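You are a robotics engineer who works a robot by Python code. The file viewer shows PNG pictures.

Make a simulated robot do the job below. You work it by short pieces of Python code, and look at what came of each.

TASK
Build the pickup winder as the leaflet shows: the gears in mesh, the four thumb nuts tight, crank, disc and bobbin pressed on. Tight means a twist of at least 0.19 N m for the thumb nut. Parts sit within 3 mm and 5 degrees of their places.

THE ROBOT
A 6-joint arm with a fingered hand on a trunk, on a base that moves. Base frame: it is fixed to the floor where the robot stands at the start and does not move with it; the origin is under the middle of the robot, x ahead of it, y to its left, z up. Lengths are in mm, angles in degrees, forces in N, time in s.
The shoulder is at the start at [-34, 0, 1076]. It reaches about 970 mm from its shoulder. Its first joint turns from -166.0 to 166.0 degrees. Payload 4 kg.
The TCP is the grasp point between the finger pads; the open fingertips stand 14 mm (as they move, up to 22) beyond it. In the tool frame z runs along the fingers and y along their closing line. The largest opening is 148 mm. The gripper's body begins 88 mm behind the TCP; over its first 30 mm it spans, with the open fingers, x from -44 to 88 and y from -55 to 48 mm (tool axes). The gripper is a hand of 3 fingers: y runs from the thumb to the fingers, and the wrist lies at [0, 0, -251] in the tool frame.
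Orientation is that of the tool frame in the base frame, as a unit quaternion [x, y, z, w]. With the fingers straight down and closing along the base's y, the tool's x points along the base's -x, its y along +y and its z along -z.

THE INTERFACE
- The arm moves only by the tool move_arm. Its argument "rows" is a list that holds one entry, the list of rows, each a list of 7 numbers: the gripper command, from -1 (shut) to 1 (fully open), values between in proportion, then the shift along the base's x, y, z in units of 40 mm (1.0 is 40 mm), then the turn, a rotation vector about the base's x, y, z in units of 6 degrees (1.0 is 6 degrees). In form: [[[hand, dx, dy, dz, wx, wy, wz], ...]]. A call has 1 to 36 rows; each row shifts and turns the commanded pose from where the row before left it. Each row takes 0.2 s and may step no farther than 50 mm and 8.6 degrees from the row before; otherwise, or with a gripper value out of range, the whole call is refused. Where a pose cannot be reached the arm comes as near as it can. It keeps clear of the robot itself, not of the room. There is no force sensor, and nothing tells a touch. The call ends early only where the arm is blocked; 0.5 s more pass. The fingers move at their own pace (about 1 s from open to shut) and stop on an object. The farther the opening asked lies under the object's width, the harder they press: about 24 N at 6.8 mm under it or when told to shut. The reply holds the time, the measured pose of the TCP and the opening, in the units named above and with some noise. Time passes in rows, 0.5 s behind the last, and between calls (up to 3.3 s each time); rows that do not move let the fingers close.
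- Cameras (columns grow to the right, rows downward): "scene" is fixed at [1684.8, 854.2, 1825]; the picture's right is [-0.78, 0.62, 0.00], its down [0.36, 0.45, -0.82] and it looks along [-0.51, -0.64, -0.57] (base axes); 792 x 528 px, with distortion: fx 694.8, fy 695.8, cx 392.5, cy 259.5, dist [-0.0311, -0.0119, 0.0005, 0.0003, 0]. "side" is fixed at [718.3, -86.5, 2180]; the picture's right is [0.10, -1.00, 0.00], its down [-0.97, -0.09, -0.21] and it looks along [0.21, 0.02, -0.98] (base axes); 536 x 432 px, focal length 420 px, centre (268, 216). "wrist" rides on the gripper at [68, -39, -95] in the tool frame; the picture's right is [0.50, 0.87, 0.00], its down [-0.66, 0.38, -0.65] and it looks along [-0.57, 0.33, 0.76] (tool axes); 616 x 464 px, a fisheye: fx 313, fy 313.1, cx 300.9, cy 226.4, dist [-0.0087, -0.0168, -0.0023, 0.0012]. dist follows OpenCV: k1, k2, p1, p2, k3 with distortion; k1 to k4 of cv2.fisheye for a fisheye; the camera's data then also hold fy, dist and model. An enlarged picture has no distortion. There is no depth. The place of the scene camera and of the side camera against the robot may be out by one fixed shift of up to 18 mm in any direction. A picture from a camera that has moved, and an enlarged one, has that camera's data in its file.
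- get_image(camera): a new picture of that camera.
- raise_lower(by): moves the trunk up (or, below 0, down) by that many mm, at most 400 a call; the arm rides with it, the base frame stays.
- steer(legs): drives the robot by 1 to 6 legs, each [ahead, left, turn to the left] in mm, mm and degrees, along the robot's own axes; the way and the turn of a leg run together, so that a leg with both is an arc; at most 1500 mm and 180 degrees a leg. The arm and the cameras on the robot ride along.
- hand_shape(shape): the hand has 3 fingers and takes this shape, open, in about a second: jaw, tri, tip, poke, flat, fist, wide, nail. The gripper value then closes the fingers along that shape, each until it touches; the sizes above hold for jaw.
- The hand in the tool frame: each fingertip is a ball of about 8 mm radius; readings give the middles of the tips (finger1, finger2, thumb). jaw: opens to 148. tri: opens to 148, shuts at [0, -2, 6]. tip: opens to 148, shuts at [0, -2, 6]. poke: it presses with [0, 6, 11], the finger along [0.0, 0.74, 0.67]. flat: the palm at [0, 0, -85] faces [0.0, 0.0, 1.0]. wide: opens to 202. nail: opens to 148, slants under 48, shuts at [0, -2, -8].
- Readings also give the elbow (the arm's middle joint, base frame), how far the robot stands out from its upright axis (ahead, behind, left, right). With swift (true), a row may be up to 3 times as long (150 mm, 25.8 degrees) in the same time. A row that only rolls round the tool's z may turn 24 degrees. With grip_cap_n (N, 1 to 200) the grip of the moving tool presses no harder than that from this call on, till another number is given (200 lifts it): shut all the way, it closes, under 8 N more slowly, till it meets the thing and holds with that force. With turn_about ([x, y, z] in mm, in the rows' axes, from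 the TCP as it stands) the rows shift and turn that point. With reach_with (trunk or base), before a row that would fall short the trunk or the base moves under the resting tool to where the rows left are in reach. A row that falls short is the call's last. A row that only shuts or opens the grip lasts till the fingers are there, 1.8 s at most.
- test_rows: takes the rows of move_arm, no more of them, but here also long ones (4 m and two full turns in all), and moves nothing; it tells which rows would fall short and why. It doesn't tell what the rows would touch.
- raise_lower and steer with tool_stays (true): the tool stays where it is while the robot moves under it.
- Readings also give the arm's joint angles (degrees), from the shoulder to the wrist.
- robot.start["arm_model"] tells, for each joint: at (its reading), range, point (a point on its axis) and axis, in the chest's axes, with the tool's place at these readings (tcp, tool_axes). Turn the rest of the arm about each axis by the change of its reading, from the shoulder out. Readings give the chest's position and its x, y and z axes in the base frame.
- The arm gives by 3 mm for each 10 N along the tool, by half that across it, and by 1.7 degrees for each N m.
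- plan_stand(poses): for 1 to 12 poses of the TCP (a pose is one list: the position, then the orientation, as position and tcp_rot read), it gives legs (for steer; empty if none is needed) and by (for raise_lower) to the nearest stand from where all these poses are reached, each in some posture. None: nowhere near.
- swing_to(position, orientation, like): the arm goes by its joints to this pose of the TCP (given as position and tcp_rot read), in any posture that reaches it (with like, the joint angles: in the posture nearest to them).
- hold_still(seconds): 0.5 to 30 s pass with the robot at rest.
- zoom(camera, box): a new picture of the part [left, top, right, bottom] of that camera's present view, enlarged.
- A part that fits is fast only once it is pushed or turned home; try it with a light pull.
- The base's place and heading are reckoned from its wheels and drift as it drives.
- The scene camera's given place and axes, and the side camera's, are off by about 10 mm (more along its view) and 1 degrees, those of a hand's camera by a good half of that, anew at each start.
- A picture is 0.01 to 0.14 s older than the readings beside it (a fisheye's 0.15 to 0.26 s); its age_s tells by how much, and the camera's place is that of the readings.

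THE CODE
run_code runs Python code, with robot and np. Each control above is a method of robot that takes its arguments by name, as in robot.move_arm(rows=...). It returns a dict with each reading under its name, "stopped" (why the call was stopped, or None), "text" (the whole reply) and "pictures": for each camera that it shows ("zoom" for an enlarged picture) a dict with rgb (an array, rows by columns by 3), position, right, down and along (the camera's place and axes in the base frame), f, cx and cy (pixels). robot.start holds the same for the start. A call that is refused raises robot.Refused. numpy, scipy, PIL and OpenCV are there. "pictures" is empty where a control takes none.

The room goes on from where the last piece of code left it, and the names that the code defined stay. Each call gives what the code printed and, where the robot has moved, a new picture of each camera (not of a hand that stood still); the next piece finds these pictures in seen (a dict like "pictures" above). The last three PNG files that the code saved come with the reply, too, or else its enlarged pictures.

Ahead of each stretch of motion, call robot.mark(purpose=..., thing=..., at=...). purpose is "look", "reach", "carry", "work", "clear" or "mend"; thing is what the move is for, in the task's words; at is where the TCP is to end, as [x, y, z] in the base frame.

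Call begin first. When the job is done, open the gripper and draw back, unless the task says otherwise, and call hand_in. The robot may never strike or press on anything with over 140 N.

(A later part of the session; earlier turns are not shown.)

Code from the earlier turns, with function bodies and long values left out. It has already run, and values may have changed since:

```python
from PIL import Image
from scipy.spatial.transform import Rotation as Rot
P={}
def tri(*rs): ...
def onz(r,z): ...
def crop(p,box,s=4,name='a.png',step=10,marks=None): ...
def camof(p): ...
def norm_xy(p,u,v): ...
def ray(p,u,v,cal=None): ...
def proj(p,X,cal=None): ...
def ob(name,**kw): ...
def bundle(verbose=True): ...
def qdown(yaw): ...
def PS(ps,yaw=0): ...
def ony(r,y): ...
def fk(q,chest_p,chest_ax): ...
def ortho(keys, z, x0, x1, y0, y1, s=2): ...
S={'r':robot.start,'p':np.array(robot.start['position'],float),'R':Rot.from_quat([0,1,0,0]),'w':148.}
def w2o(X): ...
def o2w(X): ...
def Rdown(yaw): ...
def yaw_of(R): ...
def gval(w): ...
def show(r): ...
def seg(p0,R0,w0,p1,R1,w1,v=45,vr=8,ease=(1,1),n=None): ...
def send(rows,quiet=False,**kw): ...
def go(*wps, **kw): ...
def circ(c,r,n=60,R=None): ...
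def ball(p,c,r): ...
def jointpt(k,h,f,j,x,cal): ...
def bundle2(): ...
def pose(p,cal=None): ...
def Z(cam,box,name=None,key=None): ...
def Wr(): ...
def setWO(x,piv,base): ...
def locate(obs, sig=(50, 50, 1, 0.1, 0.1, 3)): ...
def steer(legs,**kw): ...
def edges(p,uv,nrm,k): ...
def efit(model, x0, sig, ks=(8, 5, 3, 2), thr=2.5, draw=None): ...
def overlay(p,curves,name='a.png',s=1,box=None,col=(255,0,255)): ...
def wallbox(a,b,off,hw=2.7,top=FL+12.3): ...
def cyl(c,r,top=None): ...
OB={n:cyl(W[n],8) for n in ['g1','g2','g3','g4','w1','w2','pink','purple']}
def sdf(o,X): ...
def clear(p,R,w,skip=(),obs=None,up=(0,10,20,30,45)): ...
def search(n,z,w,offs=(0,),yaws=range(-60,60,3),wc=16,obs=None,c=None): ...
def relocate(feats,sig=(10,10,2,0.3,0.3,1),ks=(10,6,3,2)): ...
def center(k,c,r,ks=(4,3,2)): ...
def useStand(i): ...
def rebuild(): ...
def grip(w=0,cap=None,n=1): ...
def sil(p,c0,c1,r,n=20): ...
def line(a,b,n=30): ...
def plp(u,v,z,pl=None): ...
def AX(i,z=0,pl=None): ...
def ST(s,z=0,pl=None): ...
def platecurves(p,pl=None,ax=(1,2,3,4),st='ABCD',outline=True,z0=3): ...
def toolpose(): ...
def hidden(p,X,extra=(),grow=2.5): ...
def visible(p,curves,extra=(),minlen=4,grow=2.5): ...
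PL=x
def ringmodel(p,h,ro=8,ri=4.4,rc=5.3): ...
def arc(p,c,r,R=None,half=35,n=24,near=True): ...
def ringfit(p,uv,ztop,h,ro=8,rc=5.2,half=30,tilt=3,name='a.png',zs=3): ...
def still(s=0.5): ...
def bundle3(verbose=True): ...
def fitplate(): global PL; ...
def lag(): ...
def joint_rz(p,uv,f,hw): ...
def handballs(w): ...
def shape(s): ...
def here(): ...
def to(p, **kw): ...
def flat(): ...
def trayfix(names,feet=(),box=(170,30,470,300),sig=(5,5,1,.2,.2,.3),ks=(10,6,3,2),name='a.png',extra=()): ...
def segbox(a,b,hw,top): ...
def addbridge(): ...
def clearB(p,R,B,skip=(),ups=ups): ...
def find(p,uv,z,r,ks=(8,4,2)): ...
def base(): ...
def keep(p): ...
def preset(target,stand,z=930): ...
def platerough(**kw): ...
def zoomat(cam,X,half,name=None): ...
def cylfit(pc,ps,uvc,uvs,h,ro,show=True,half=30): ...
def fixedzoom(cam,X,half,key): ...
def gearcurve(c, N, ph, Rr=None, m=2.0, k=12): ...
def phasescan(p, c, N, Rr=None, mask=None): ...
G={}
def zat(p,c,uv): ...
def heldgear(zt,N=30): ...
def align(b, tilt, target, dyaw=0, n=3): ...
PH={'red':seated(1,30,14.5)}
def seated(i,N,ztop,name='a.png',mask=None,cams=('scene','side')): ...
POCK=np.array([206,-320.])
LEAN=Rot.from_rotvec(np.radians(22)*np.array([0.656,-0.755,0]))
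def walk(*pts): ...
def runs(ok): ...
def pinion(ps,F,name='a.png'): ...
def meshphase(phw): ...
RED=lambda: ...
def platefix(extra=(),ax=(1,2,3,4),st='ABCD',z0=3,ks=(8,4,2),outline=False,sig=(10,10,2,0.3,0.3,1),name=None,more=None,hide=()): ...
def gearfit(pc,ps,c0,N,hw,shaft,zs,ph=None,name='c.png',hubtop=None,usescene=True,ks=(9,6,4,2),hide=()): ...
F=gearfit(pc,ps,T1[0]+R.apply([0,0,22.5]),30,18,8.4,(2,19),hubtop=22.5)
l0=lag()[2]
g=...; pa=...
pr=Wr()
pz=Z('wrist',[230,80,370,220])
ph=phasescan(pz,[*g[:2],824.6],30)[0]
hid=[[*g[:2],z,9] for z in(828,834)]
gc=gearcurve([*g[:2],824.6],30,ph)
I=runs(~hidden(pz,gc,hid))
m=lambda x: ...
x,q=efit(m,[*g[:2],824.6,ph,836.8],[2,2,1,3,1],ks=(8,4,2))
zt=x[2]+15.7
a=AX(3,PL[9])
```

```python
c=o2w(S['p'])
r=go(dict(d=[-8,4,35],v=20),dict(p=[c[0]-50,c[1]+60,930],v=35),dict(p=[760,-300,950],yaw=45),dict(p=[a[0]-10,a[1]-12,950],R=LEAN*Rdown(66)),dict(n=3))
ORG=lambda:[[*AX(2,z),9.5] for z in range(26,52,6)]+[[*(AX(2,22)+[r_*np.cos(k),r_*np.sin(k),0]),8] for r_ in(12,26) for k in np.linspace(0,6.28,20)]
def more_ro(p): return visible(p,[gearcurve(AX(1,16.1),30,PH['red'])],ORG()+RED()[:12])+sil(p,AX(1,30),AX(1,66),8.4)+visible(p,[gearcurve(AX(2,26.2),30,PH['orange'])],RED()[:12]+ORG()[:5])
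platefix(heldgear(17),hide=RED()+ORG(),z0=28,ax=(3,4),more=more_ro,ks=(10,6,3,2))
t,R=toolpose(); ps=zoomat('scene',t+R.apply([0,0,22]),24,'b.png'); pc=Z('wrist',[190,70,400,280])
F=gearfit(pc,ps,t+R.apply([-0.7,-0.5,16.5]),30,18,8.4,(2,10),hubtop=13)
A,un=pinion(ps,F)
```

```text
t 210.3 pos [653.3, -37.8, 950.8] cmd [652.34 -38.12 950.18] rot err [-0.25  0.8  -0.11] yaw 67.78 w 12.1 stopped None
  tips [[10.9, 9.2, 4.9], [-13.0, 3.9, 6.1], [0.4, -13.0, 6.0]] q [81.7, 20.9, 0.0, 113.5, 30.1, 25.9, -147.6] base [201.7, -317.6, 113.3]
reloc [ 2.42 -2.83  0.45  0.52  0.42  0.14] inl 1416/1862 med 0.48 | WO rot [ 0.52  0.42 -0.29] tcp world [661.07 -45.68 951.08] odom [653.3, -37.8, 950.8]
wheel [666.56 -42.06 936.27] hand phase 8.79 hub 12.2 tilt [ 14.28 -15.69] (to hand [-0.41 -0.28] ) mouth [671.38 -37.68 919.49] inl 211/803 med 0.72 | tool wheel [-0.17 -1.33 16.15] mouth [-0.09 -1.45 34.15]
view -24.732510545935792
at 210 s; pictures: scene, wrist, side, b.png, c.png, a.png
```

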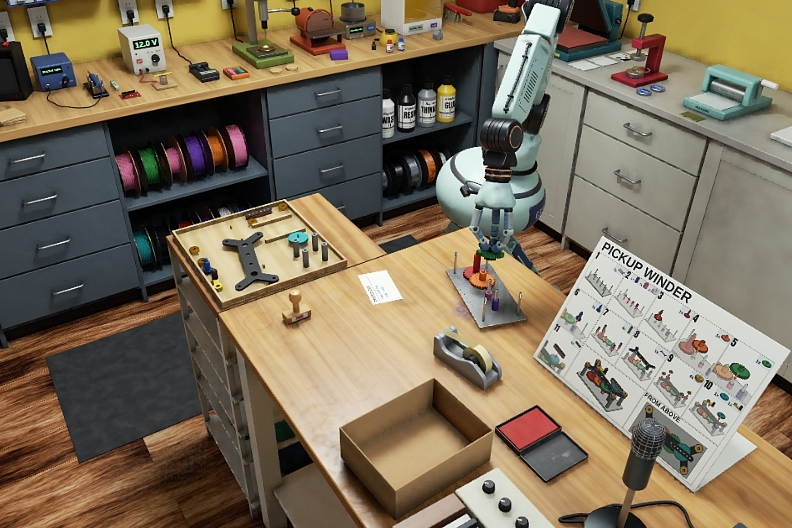

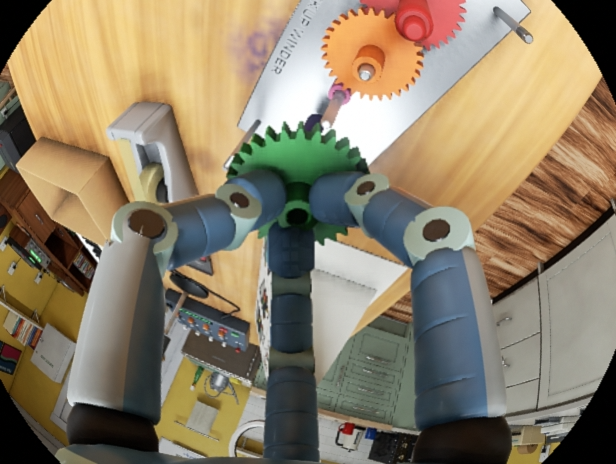

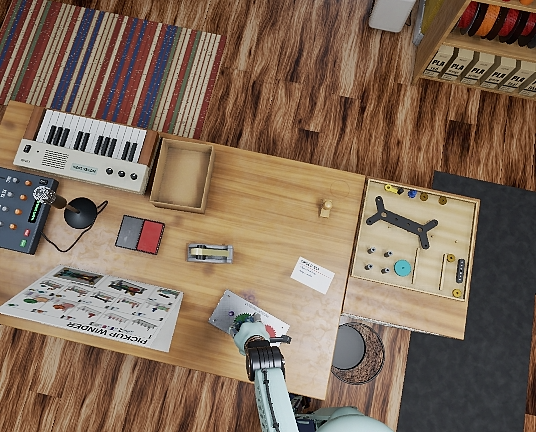

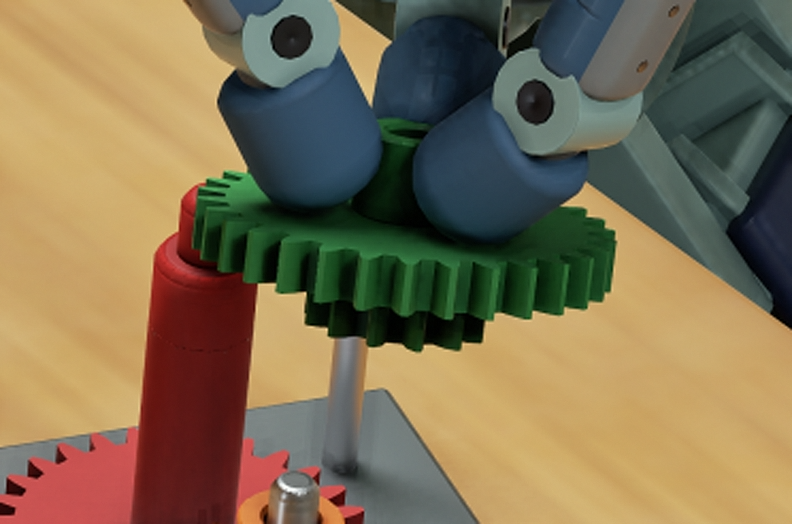

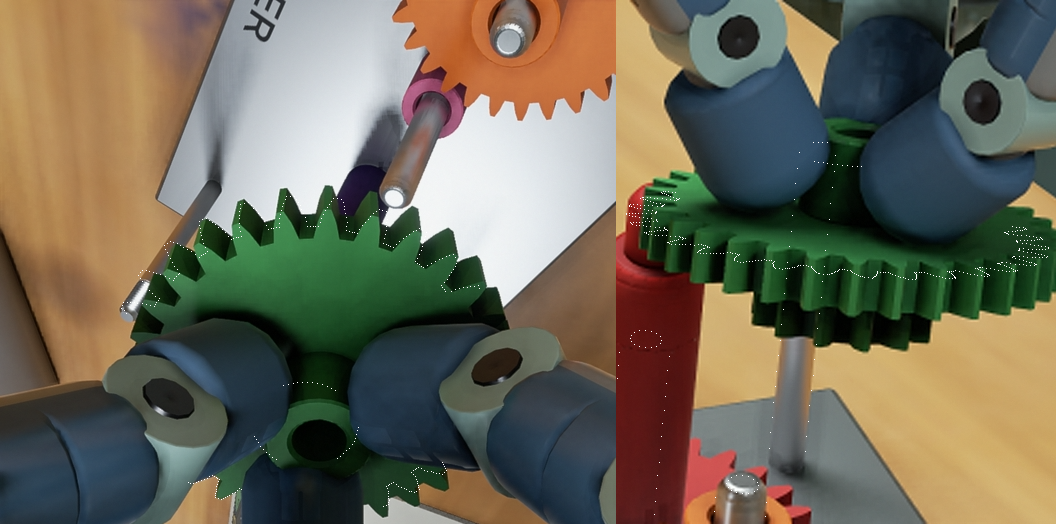

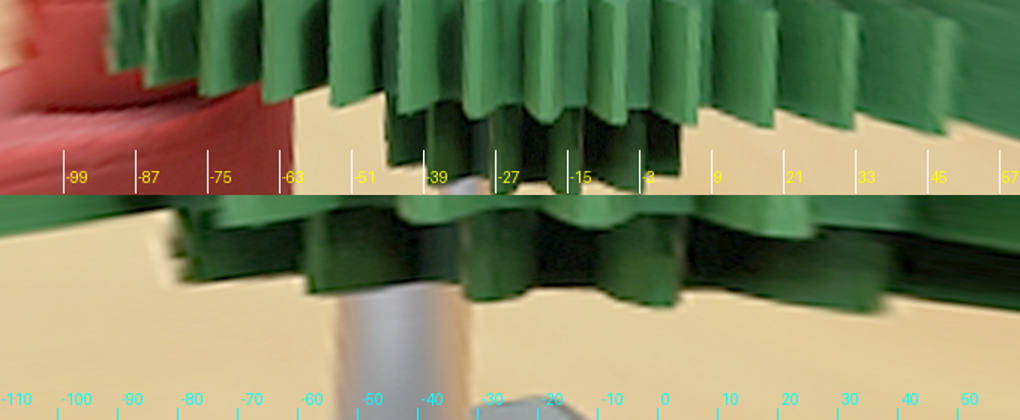

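```python
flat()
locate([(pc,AX(2,PL[9]),(508,40)),(pc,AX(3,PL[9]),(395,198)),(pc,ST('C',PL[10]),(128,314)),(pc,'c4',(158,203)),(Wr(),ST('B',PL[10]),(529,38))],sig=(50,50,1,.15,.15,3)); flat(); print(here())
t,R=toolpose()
T1=tri(ray(pc,318,437),ray(ps,409,131)); print(T1,R.inv().apply(T1[0]-t))
def gearsolo(p,c0,N,Rb,hubtop,shaft,ks=(9,6,4,2),hand=True,tsig=4,zsig=2,tilt0=(0,0)):
    Rb=Rot.from_rotvec(np.radians([*tilt0,0]))*Rb
    u0=Rb.apply([0,0,1]); hid=[[*(c0+u0*z),shaft+0.5] for z in np.arange(4,hubtop+1,4)]
    ph,s=phasescan(p,c0,N,Rb,mask=lambda Q:~hidden(p,Q,hid)); I=runs(~hidden(p,gearcurve(c0,N,ph,Rb),hid,1.5)); J=runs(~hidden(p,circ(c0+u0*hubtop,shaft,70,Rb),(),-1))
    def m(x):
        Rr=Rot.from_rotvec(np.radians([x[4],x[5],0]))*Rb; gc=gearcurve(x[:3],N,x[3],Rr); hc=circ(x[:3]+Rr.apply([0,0,hubtop-.3]),shaft-.1,70,Rr)
        return [(p,gc[i]) for i in I]+[(p,hc[j]) for j in J]
    x,q=efit(m,[*c0,ph,0,0],[3,3,zsig,5,tsig,tsig],ks=ks); Rr=Rot.from_rotvec(np.radians([x[4],x[5],0]))*Rb
    return dict(c=x[:3],ph=x[3]%(360/N),R=Rr,up=Rr.apply([0,0,1]),q=q,cur=[C for _,C in m(x)],s=s)
Rb=R*Rdown(0).inv(); res=[]
for tx in(-4,0,4):
    for ty in(-4,0,4):
        u=(Rot.from_rotvec(np.radians([tx,ty,0]))*Rb).apply([0,0,1])
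        f=gearsolo(pc,T1[0]-u*12.8,30,Rb,12.8,8.4,tilt0=(tx,ty)); res.append(f); print(tx,ty,f['q'],'%.1f'%f['s'],R.inv().apply(f['c']-t),R.inv().apply(f['up']),'%.2f'%f['ph'])
F=max(res,key=lambda f:int(f['q'].split()[1].split('/')[0]))
Image.fromarray(np.hstack([np.array(overlay(pc,F['cur'],None,col=(255,255,255)))[:524],np.array(overlay(ps,[gearcurve(F['c'],30,F['ph'],F['R'])],None,col=(255,255,255)))[:,170:640]])).save('c.png')
```

```text
corr [-0.62  0.41 -0.07  0.01 -0.07 -0.51] res [[0.4, 0.1], [-0.2, -0.8], [-0.0, 4.4], [-0.1, -0.4], [-0.9, 0.4]]
[660.45 -45.28 951.01]
(array([659.93, -45.96, 949.69]), [0.07193477485682072, 0.07193477485699343]) [1.22 0.36 0.93]
-4 -4 inl 195/346 med 0.73 4.0 [ 0.3   1.21 14.49] [-0.04  0.01 -1.  ] 3.39
-4 0 inl 201/354 med 0.71 6.0 [ 0.29  1.19 14.48] [-0.04  0.01 -1.  ] 3.42
-4 4 inl 218/357 med 0.73 3.6 [ 0.32  1.17 14.41] [-0.04  0.01 -1.  ] 3.57
0 -4 inl 208/361 med 0.75 4.8 [ 0.31  1.19 14.43] [-0.04  0.01 -1.  ] 3.44
0 0 inl 221/370 med 0.72 7.2 [ 0.29  1.19 14.43] [-0.04  0.01 -1.  ] 3.48
0 4 inl 222/370 med 0.68 4.3 [ 0.29  1.2  14.44] [-0.04  0.01 -1.  ] 3.56
4 -4 inl 172/373 med 0.77 1.9 [ 0.25  0.65 13.91] [-0.02  0.04 -1.  ] 1.69
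4 0 inl 221/380 med 0.69 4.0 [ 0.28  1.2  14.43] [-0.04  0.01 -1.  ] 3.49
4 4 inl 226/375 med 0.70 2.6 [ 0.29  1.2  14.43] [-0.04  0.01 -1.  ] 3.57
at 210 s; pictures: c.png
```

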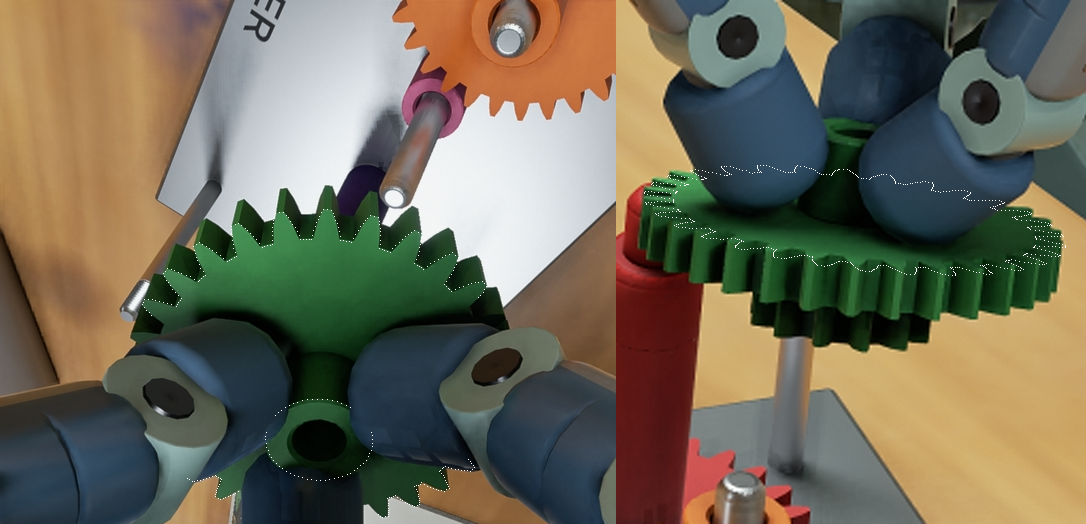

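```python
def scenealign(ps,F,N=30):
    o,Rc=pose(ps); gc=gearcurve(F['c'],N,F['ph'],F['R']); v=(o-F['c'])/np.linalg.norm(o-F['c'])
    I=runs(((gc-F['c'])@v>-6)&~hidden(ps,gc,(),0)); dn=-8*F['up']
    def m(x):
        Rr=Rot.from_rotvec(np.radians(x[3])*Rc[:,2]+np.radians(x[4])*Rc[:,0])*F['R']; g2=gearcurve(F['c']+Rc[:,0]*x[0]+Rc[:,1]*x[1],N,x[2],Rr); return [(ps,g2[i]) for i in I]
    best=None
    for dy in(-1.5,-1,-.5,0,.5,1):
        for dx in(-.6,0,.6):
            x,q=efit(m,[dx,dy,F['ph'],0,0],[2,2,.3,1,1],ks=(4,3,2)); n=int(q.split()[1].split('/')[0])
            if best is None or n>best[0]: best=(n,x,q)
    _,x,q=best; print(x,q); Rr=Rot.from_rotvec(np.radians(x[3])*Rc[:,2]+np.radians(x[4])*Rc[:,0])*F['R']
    return dict(c=F['c']+Rc[:,0]*x[0]+Rc[:,1]*x[1],ph=x[2],R=Rr,up=Rr.apply([0,0,1]))
F2=scenealign(ps,F); A,un=pinion(ps,F2)
pb=np.array(gearcurve(F2['c']-18*F2['up'],12,F2['ph']+3,F2['R']))
overlay(ps,[gearcurve(F2['c'],30,F2['ph'],F2['R'])],'b.png',2,(180,150,630,370),col=(255,255,255))
```

```text
[-0.27 -0.8   1.52 -0.32 -0.15] inl 266/372 med 0.40
view -25.119139578610895
at 210 s; pictures: a.png, b.png
```

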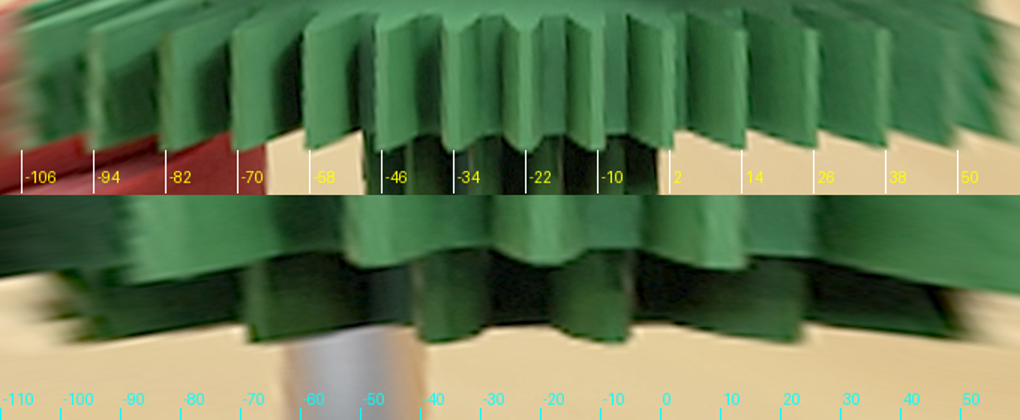

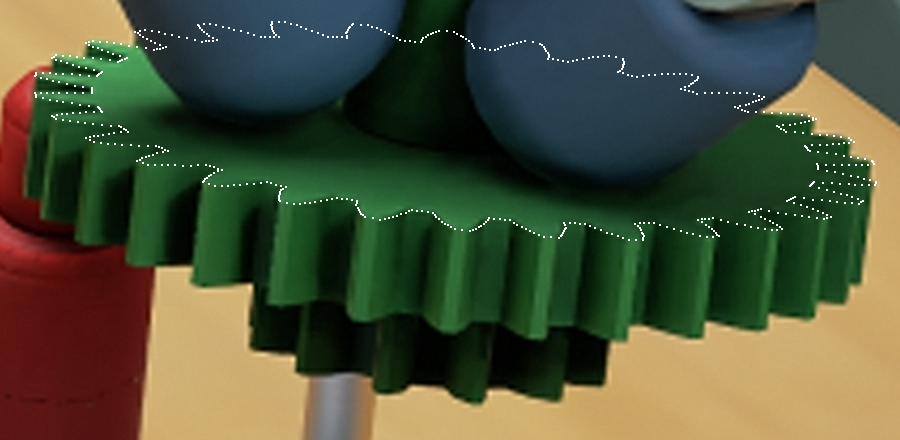

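```python
def upright(up_tool,yaw):
    R0=Rdown(yaw); return Rot.align_vectors([[0,0,1]],[R0.apply(up_tool)])[0]*R0
ut=R.inv().apply(F['up']); mt=R.inv().apply(F['c']-18*F['up']-t); ct=R.inv().apply(F['c']-t)
print(meshphase(PH['orange']))
R1=upright(ut,63.9); h=a+[0,0,8]-R1.apply(mt)
r=go(dict(p=h+[0,0,16],R=R1),dict(p=h+[0,0,3],v=8),dict(d=[0,0,-3],n=2),dict(n=3))
platefix(heldgear(15),hide=RED()+ORG(),z0=28,ax=(4,),more=more_ro,ks=(10,6,3,2),name='a.png')
t,R=toolpose(); ps=zoomat('scene',a+[0,0,18],30); pc=Z('wrist',[190,70,400,280])
F=gearsolo(pc,t+R.apply(ct),30,R*Rdown(0).inv(),12.8,8.4); print(F['q'],R.inv().apply(F['c']-t),R.inv().apply(F['up']),F['ph'],'up',F['up'],'offset',a-(F['c']-18*F['up']))
F2=scenealign(ps,F)
def worldphase(F,N=30): e=F['R'].apply([np.cos(np.radians(F['ph'])),np.sin(np.radians(F['ph'])),0]); return np.degrees(np.arctan2(e[1],e[0]))
print('world tooth',worldphase(F),worldphase(F2),'offset by scene',a-(F2['c']-18*F2['up']))
Image.fromarray(np.hstack([np.array(overlay(pc,F['cur'],None,col=(255,255,255)))[:524],np.array(overlay(ps,[gearcurve(F2['c'],30,F2['ph'],F2['R'])]+platecurves(ps,outline=False),None,col=(255,255,255)))[:,170:640]])).save('c.png')
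```

```text
27.353962252002475
t 212.6 pos [663.2, -24.8, 908.8] cmd [661.41 -24.37 907.38] rot err [-0.16  0.3  -0.27] yaw 64.41 w 11.6 stopped None
  tips [[12.4, 6.9, 5.1], [-11.7, 7.5, 6.0], [0.4, -13.0, 6.0]] q [79.6, 35.3, 0.0, 92.8, 14.4, 49.8, -129.7] base [201.7, -317.6, 113.3]
reloc [-2.38 -0.44  0.02 -0.04 -0.4   0.35] inl 1300/1632 med 0.49 | WO rot [-0.04 -0.4  -0.45] tcp world [668.15 -32.85 909.04] odom [663.2, -24.8, 908.8]
inl 229/356 med 0.62 [ 0.17 -0.06 14.99] [-0.02  0.01 -1.  ] 2.871285664968167 up [-0.01 -0.01  1.  ] offset [-0.88  1.2  -8.89]
[-0.44  0.98  2.15 -1.31 -0.26] inl 231/340 med 0.59
world tooth 66.86955676640777 66.86418871314358 offset by scene [-1.34  0.77 -8.07]
at 213 s; pictures: scene, wrist, side, a.png, c.png
```

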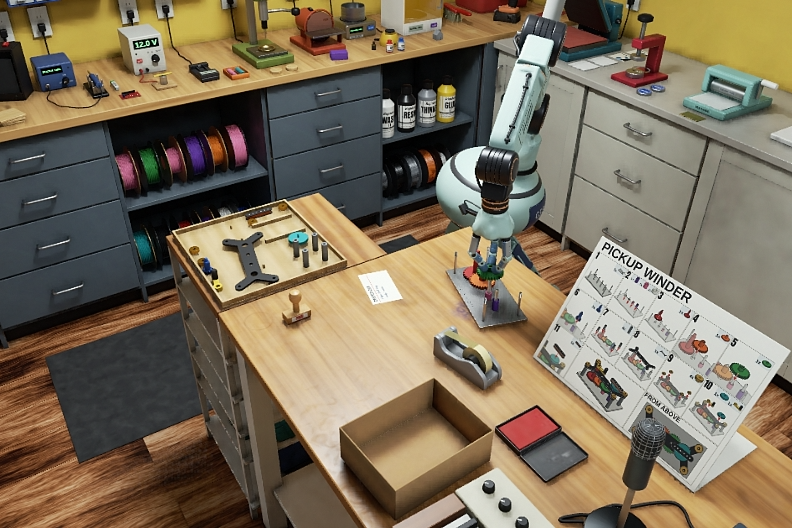

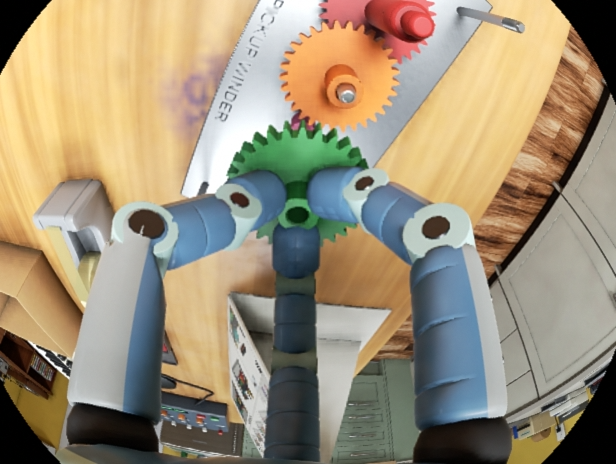

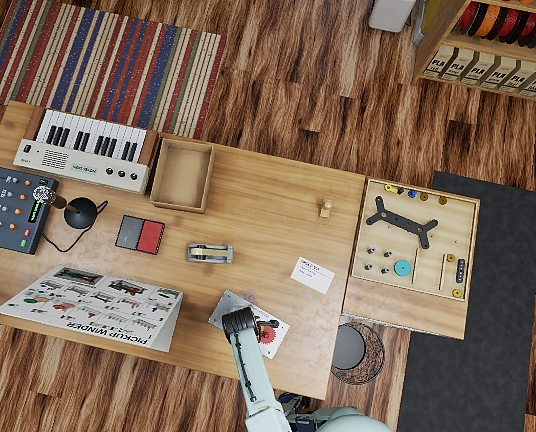

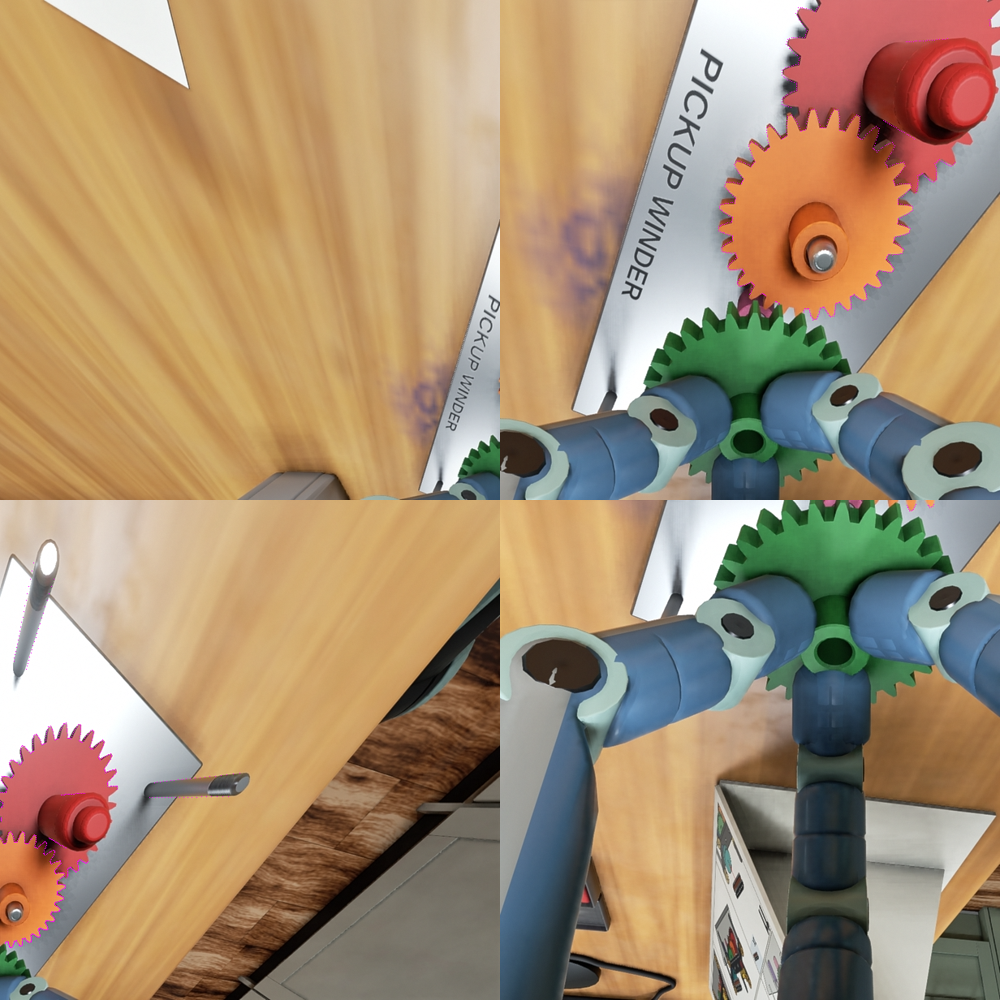

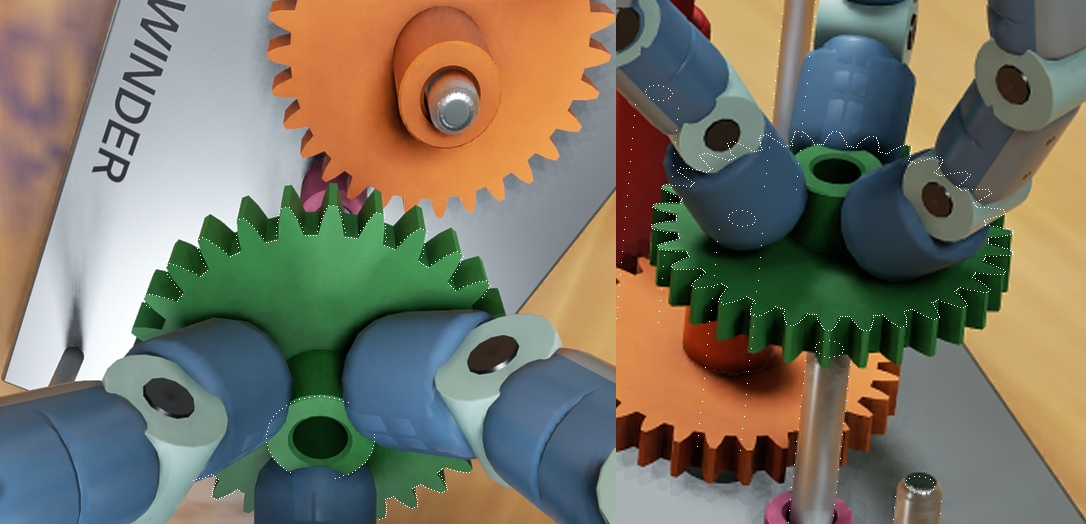

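```python
flat(); b=a-np.array([-1.1,1.0,-8.5])
r=go(align(b,[0.2,-0.2],a+[0,0,5],dyaw=-0.5,n=2),dict(d=[0,0,-13],v=3),dict(n=1))
if lag()[2]<2:
    r=go(dict(d=[0,0,-(PL[9]-8-29)],v=8),dict(d=[0,0,-6.5],v=2),dict(n=1))
ps=zoomat('scene',AX(3,30),30,'a.png'); pc=Z('wrist',[190,70,400,280],'b.png')
```

```text
t 214.6 pos [663.5, -22.4, 891.2] cmd [660.41 -23.26 890.88] rot err [-0.08  0.3  -0.18] yaw 64.00 w 11.7 stopped None
  tips [[12.4, 6.9, 5.1], [-11.7, 7.5, 6.0], [0.4, -13.0, 6.0]] q [79.0, 36.9, 0.0, 93.0, 14.5, 48.2, -129.1] base [201.7, -317.6, 113.3]
t 216.7 pos [660.6, -23.7, 867.3] cmd [660.41 -23.26 866.06] rot err [-0.08  0.3  -0.18] yaw 64.00 w 12.8 stopped None
  tips [[11.8, 8.1, 5.1], [-11.9, 6.2, 5.7], [0.4, -13.0, 6.0]] q [78.7, 39.0, 0.0, 93.7, 15.3, 45.4, -129.7] base [201.7, -317.6, 113.3]
at 217 s; pictures: scene, wrist, side, a.png, b.png
```

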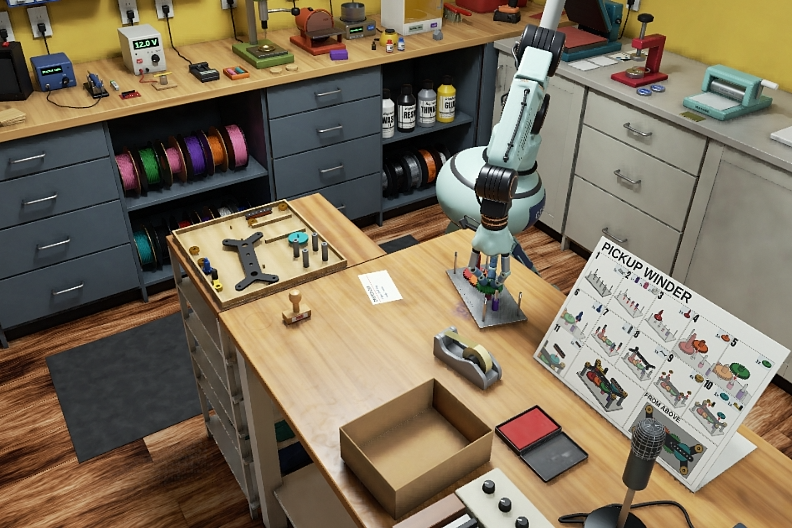

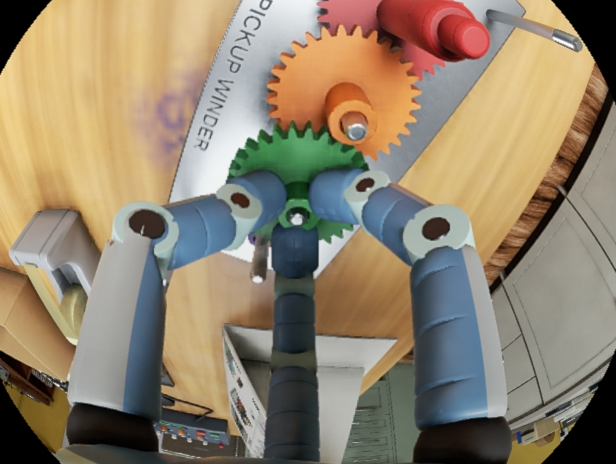

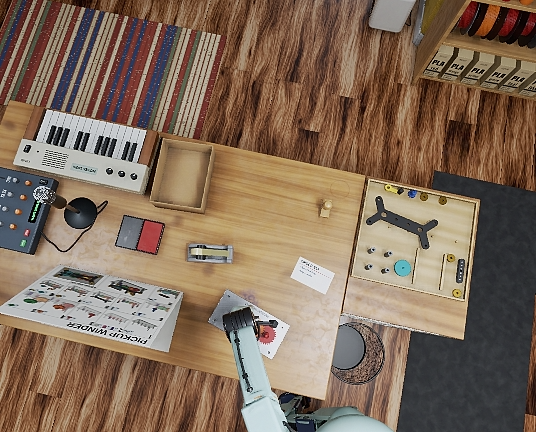

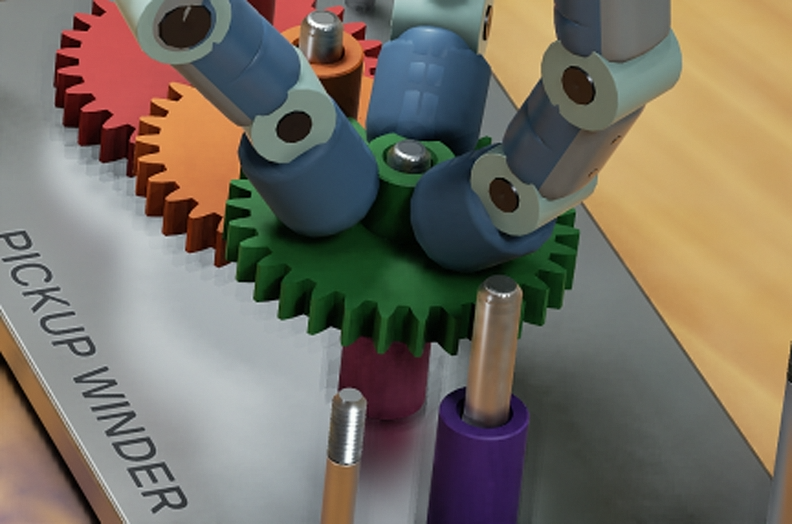

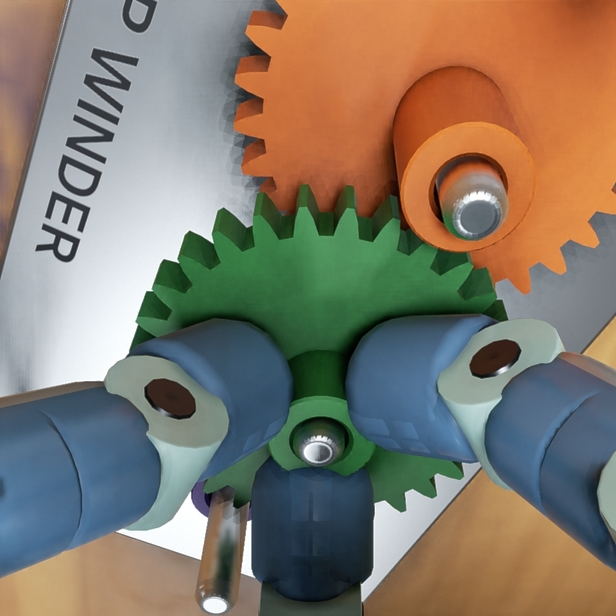

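```python
l0=lag()[2]
r=go(dict(d=[0,0,-5.0],v=2),dict(n=1))
ps=zoomat('scene',AX(3,30),30); hid=[[*AX(3,z),9] for z in(40,46,52)]
c=AX(3,36.5); best=max((phasescan(ps,c+[0,0,dz],30,mask=lambda Q:~hidden(ps,Q,hid)&((Q-c)@np.array([.75,.66,0])>0))[::-1]+(dz,) for dz in np.arange(-2,8,.5))); print(best)
Image.fromarray(ps['rgb']).save('a.png')
```

```text
t 218.2 pos [661.8, -22.8, 863.1] cmd [660.41 -23.26 861.06] rot err [-0.08  0.3  -0.18] yaw 64.00 w 12.0 stopped None
  tips [[13.0, 7.4, 5.1], [-11.9, 6.2, 5.7], [0.4, -13.0, 6.0]] q [78.5, 39.5, 0.0, 93.6, 15.3, 44.9, -129.7] base [201.7, -317.6, 113.3]
(np.float64(4.3194418751294155), np.float64(4.097286141310777), np.float64(-0.5))
at 218 s; pictures: scene, wrist, side, a.png
```

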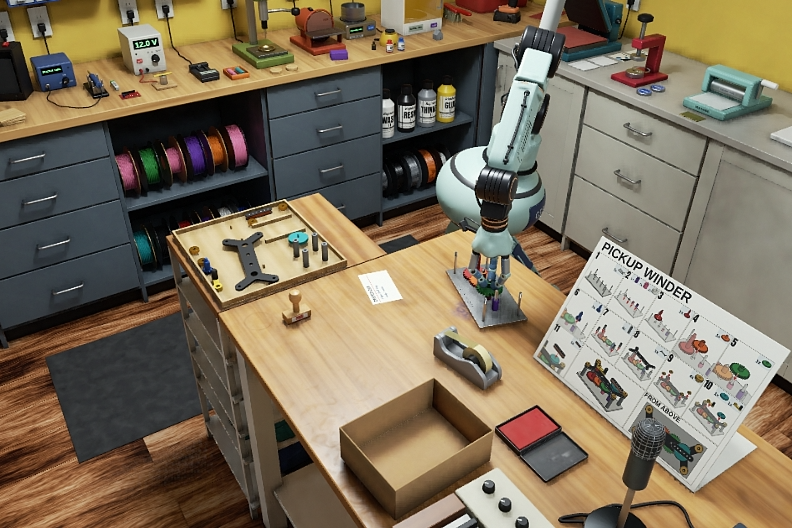

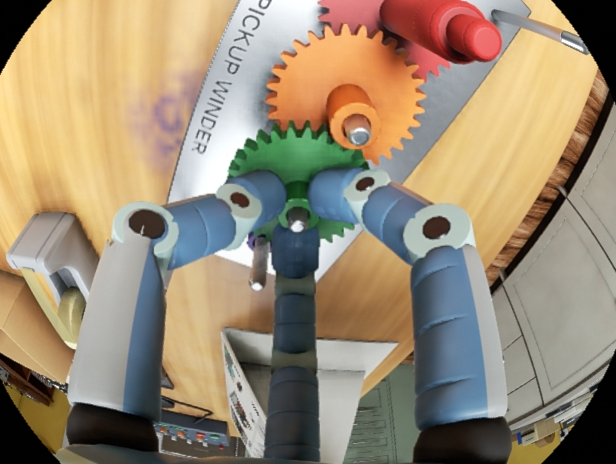

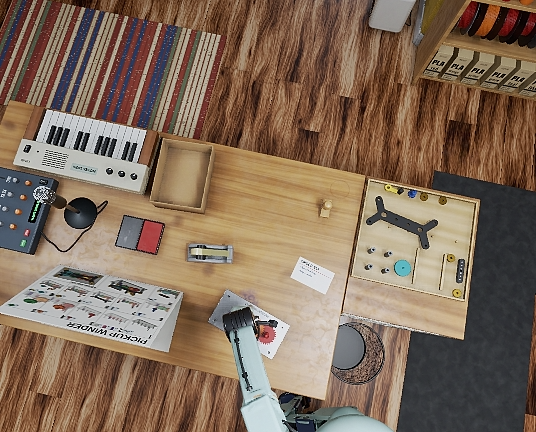

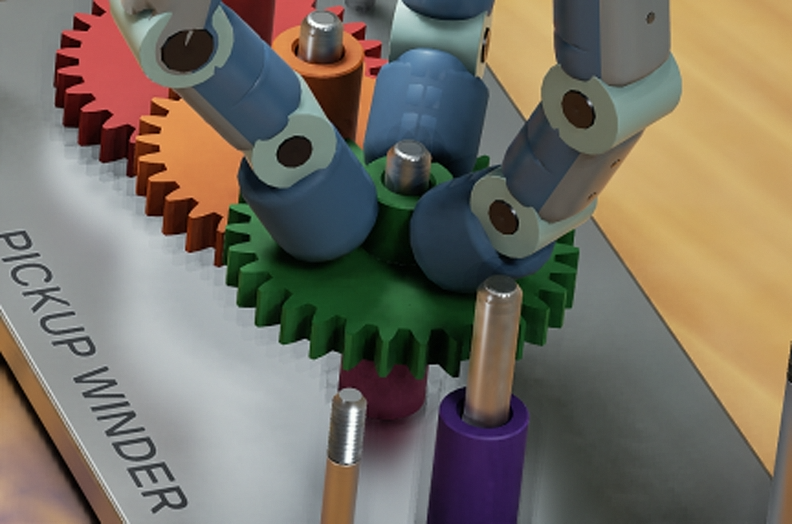

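```python
robot.mark(purpose='clear',thing='green gear',at=[668,-31,935])
grip(26)
c=o2w(S['p']); go(dict(p=[c[0],c[1],880],v=20),dict(p=[c[0],c[1],935],yaw=60,v=35),quiet=True)
g=G['blue']; robot.mark(purpose='reach',thing='blue pinion',at=[float(g[0]),float(g[1]),837])
r=walk((110,-560),(390,-995),(700,-1040))
r=go(dict(p=[g[0]+5,g[1]-15,915],yaw=23.5),dict(p=[g[0],g[1],886],v=15),dict(d=[0,0,-3],n=2),dict(n=2))
PH['green']=seated(3,30,36.2,mask=lambda Q:np.linalg.norm(Q[:,:2]-AX(2)[:2],axis=1)>36)
PH['orange']=seated(2,30,26.2,name=None,mask=lambda Q:(np.linalg.norm(Q[:,:2]-AX(3)[:2],axis=1)>36))
pa=Z('wrist',[150,30,450,300],'b.png')
```

```text
t 219.2 pos [661.7, -22.7, 862.9] cmd [660.41 -23.26 861.06] rot err [-0.08  0.3  -0.18] yaw 64.00 w 26.7 stopped None
  tips [[18.0, 11.1, 6.3], [-19.0, 11.6, 5.8], [-0.2, -21.1, 6.4]] q [78.5, 39.5, 0.0, 93.6, 15.4, 44.9, -129.7] base [201.7, -317.6, 113.3]
t 227.8 pos [1156.3, -735.2, 935.4] cmd [1156.3 -735.2  935.4] rot err [0. 0. 0.] yaw 60.26 w 26.7 stopped None
  tips [[18.0, 11.1, 6.3], [-19.0, 11.6, 5.8], [-0.2, -21.1, 6.4]] q [79.3, 34.0, 0.0, 89.6, 11.7, 55.8, -122.8] base [699.1, -1032.1, 113.5]
  chest [723.4, -1088.3, 1080.8] out [260.0, 301.0, 359.0, 589.0]
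base (array([  696.2, -1040.4]), np.float64(113.05356994811766))
t 230.5 pos [1141.2, -541.4, 883.2] cmd [1138.94 -541.54  882.76] rot err [ 0.29  0.3  -0.05] yaw 23.90 w 26.7 stopped None
  tips [[18.0, 11.1, 6.3], [-19.0, 11.6, 5.8], [-0.2, -21.1, 6.4]] q [64.0, 54.7, 0.0, 54.4, 9.9, 67.0, -68.2] base [699.5, -1032.1, 113.5]
seated 3 z 36.20 xy [-0.22  0.27] phase 2.97 inl 972/1320 med 0.62
seated 2 z 26.21 xy [ 0.11 -0.11] phase 2.26 inl 745/1320 med 0.51
at 231 s; pictures: scene, wrist, side, a.png, b.png
```

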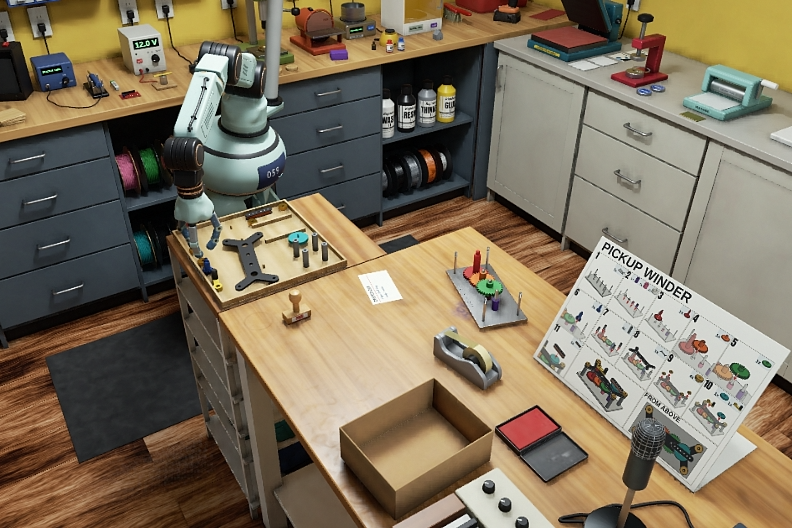

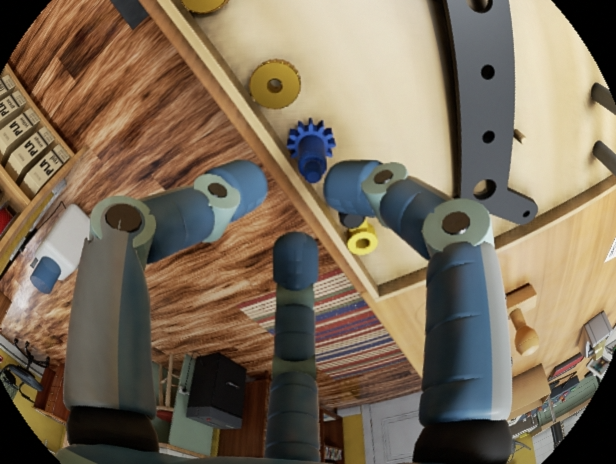

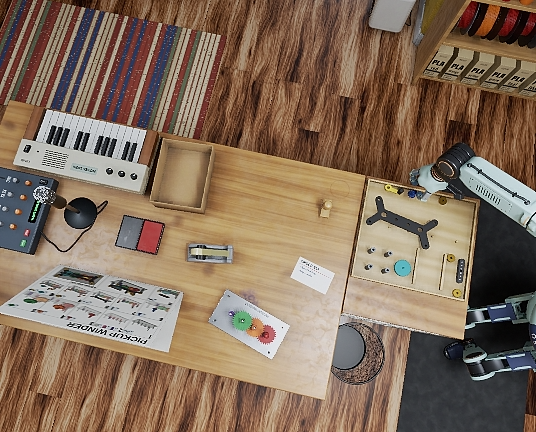

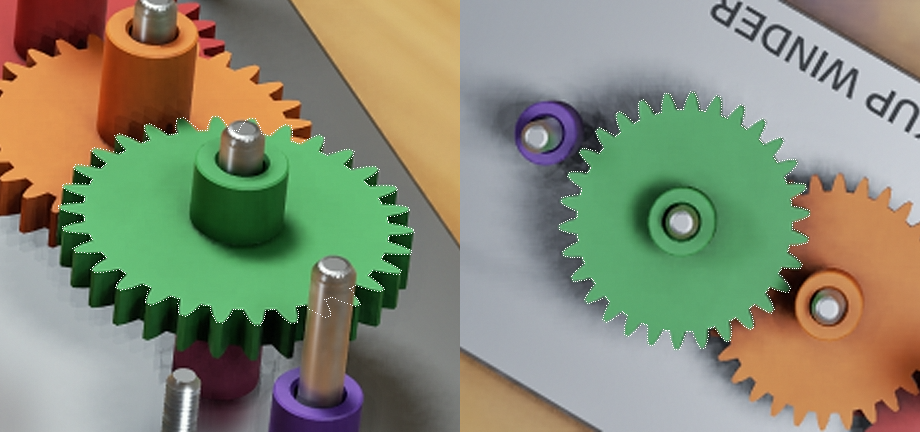

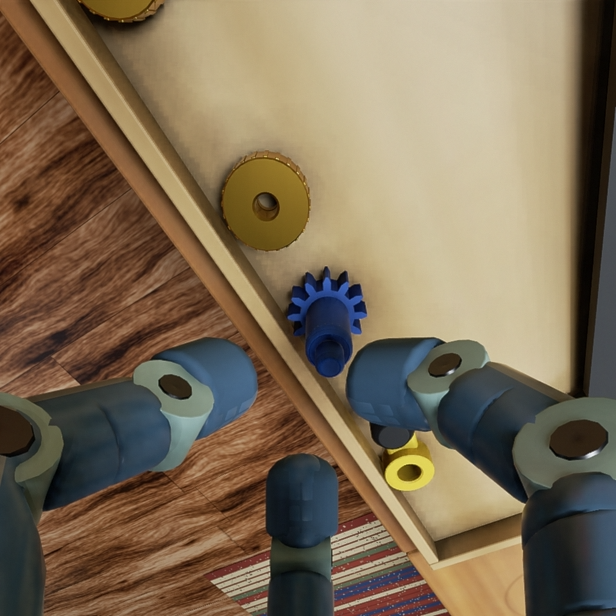

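```python
pr=Wr()
locate([(pa,n,uv) for n,uv in dict(blue=(330,367),n1=(266,206),crankhub=(409,473)).items()]+[(pr,n,uv) for n,uv in dict(b2=(489,136),b3=(488,72),b1=(484,187),bB=(527,213)).items()],sig=(50,50,1,.15,.15,3)); flat(); print(here(),base())
pz=Z('wrist',[270,105,355,190])
ph=phasescan(pz,g[:3],12)[0]; hid=[[*g[:2],z,8] for z in(820,826,832,838,844)]; I=runs(~hidden(pz,gearcurve(g[:3],12,ph),hid))
m=lambda x:[(pz,gearcurve(x[:3],12,x[3])[i]) for i in I]+[(pz,C) for C in sil(pz,x[:3]+[0,0,3],x[:3]+[0,0,20],7.4)]
x,q=efit(m,[*g[:3],ph],[2,2,.3,3],ks=(8,4,2)); print(x,q,g)
P['wr_n1']=keep(Z('wrist',[240,50,310,120],'b.png'))
print(clear([x[0],x[1],836.5],Rdown(23.5),26,skip=['blue','bluegear']))
r=go(to([x[0],x[1],873],n=2),to([x[0],x[1],836.5],v=10),dict(n=1),quiet=True)
r=grip(0,12); OB.pop('blue');OB.pop('bluegear')
a=AX(4,PL[9]); robot.mark(purpose='carry',thing='blue pinion',at=[float(a[0]),float(a[1]),870])
r=go(dict(d=[0,0,20],v=12),dict(d=[0,0,50],v=30),dict(p=preset(a,POCK,950),yaw=66))
if r['width']>7: r=walk((390,-1005),(105,-560),POCK)
```

```text
corr [ 3.88 -3.91 -0.43 -0.03 -0.01 -0.34] res [[2.2, 0.1], [-0.6, 0.2], [-0.4, -2.1], [-0.2, 0.2], [-0.6, -1.1], [1.2, 2.0], [-0.3, 0.5]]
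[1145.99 -557.07  883.01] (array([  697.58, -1041.65]), np.float64(112.71171230860628))
[1139.86 -553.15  817.26   26.05] inl 110/229 med 0.57 [1139.85 -553.28  816.32   25.81]
(np.float64(2.5), 'wF')
t 233.6 pos [1134.5, -537.9, 836.0] cmd [1132.76 -537.7   836.25] rot err [ 0.29  0.3  -0.05] yaw 23.90 w 11.2 stopped None
  tips [[10.7, 6.7, 4.9], [-9.6, 5.4, 5.2], [0.0, -10.4, 5.0]] q [62.8, 57.9, 0.0, 55.6, 10.1, 62.5, -67.8] base [699.5, -1032.1, 113.5]
t 236.3 pos [1175.3, -698.0, 952.9] cmd [1173.66 -698.01  950.19] rot err [-0.32  0.48 -0.2 ] yaw 66.59 w 11.2 stopped None
  tips [[10.7, 6.7, 4.9], [-9.6, 5.4, 5.2], [0.0, -10.4, 5.0]] q [77.4, 37.7, 0.0, 79.2, 10.8, 61.9, -125.7] base [699.5, -1032.1, 113.5]
t 244.4 pos [670.8, 29.4, 952.5] cmd [670.8  29.4 952.5] rot err [0. 0. 0.] yaw 67.67 w 11.9 stopped None
  tips [[11.5, 6.8, 5.4], [-11.3, 5.6, 4.1], [0.1, -12.4, 4.7]] q [77.4, 37.8, 0.0, 79.2, 10.9, 61.9, -126.2] base [196.2, -305.0, 114.0]
  chest [223.9, -367.7, 1081.9] out [260.0, 301.0, 358.0, 620.0]
base (array([ 204.33, -307.69]), np.float64(113.21171230860628))
at 244 s; pictures: scene, wrist, side, b.png
```

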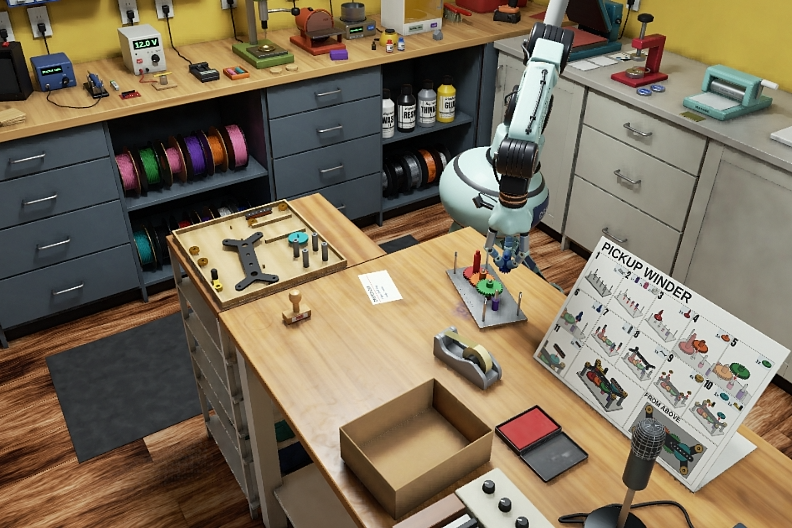

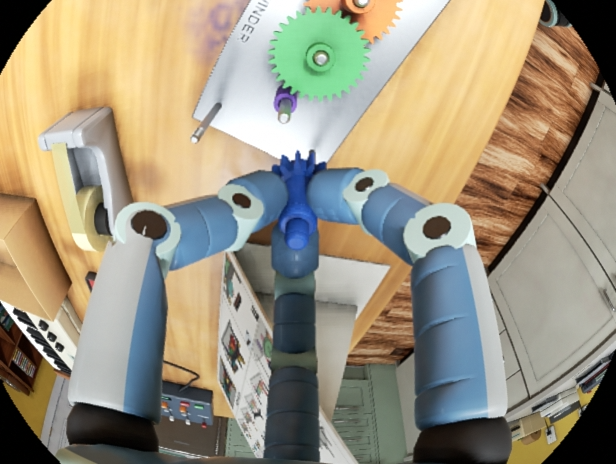

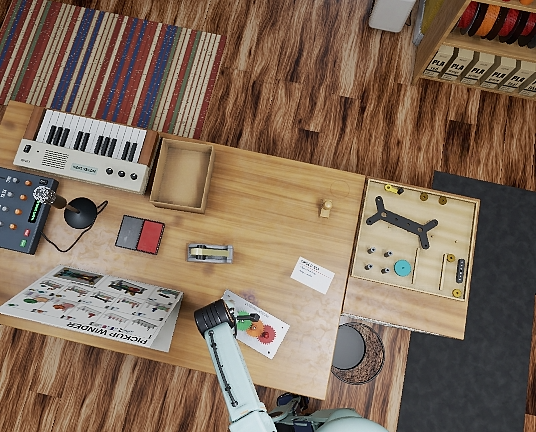

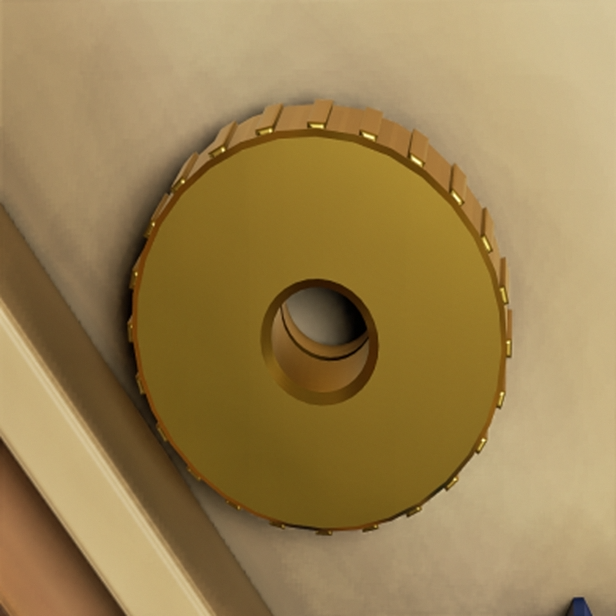

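```python
platerough(a3=(321,58),a4=(283,118),sC=(194,139),c4=(192,116))
GRN=lambda:[[*AX(3,z),9.5] for z in range(36,56,6)]+[[*(AX(3,32)+[r_*np.cos(k),r_*np.sin(k),0]),8] for r_ in(12,26) for k in np.linspace(0,6.28,20)]
def more_g(p): return visible(p,[gearcurve(AX(2,26.2),30,PH['orange'])],GRN()+RED()[:12]+ORG()[:5])+visible(p,[gearcurve(AX(3,36.2),30,PH['green'])],RED()[:12]+ORG()[:5]+GRN()[:4])
need=meshphase(PH['green']); yw=56.7; print(need)
r=go(dict(p=[a[0],a[1],920],yaw=yw,v=25),dict(p=[a[0],a[1],908],v=8),dict(d=[0,0,-3],n=2),dict(n=3))
platefix(heldgear(20,12),hide=RED()+ORG()+GRN(),z0=30,ax=(4,),more=more_g,ks=(10,6,3,2),outline=True)
t,R=toolpose(); ps=zoomat('scene',a+[0,0,22],30,'b.png'); pc=Z('wrist',[235,135,355,255],'a.png')
```

```text
corr [-7.65 -2.13  0.11  0.02 -0.01  0.24] res [[0.1, 0.4], [0.4, -0.8], [-0.4, -0.2], [-0.2, 0.8]]
[675.84  18.02 952.42] (array([ 198.04, -311.79]), np.float64(113.4480167384231))
29.450458570398922
t 246.5 pos [679.2, 17.3, 905.0] cmd [679.78  19.   905.08] rot err [-0.13  0.71  0.13] yaw 57.39 w 10.7 stopped None
  tips [[12.0, 7.2, 4.9], [-9.8, 6.7, 5.7], [-0.2, -12.0, 6.5]] q [78.0, 41.4, 0.0, 81.5, 11.7, 56.3, -117.9] base [196.2, -304.9, 114.0]
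reloc [ 0.25 -1.66  0.26  0.9   0.83 -0.28] inl 1484/2024 med 0.50 | WO rot [ 0.9   0.84 -0.83] tcp world [684.36   4.17 905.18] odom [679.2, 17.3, 905.0]
at 247 s; pictures: scene, wrist, side, b.png, a.png
```

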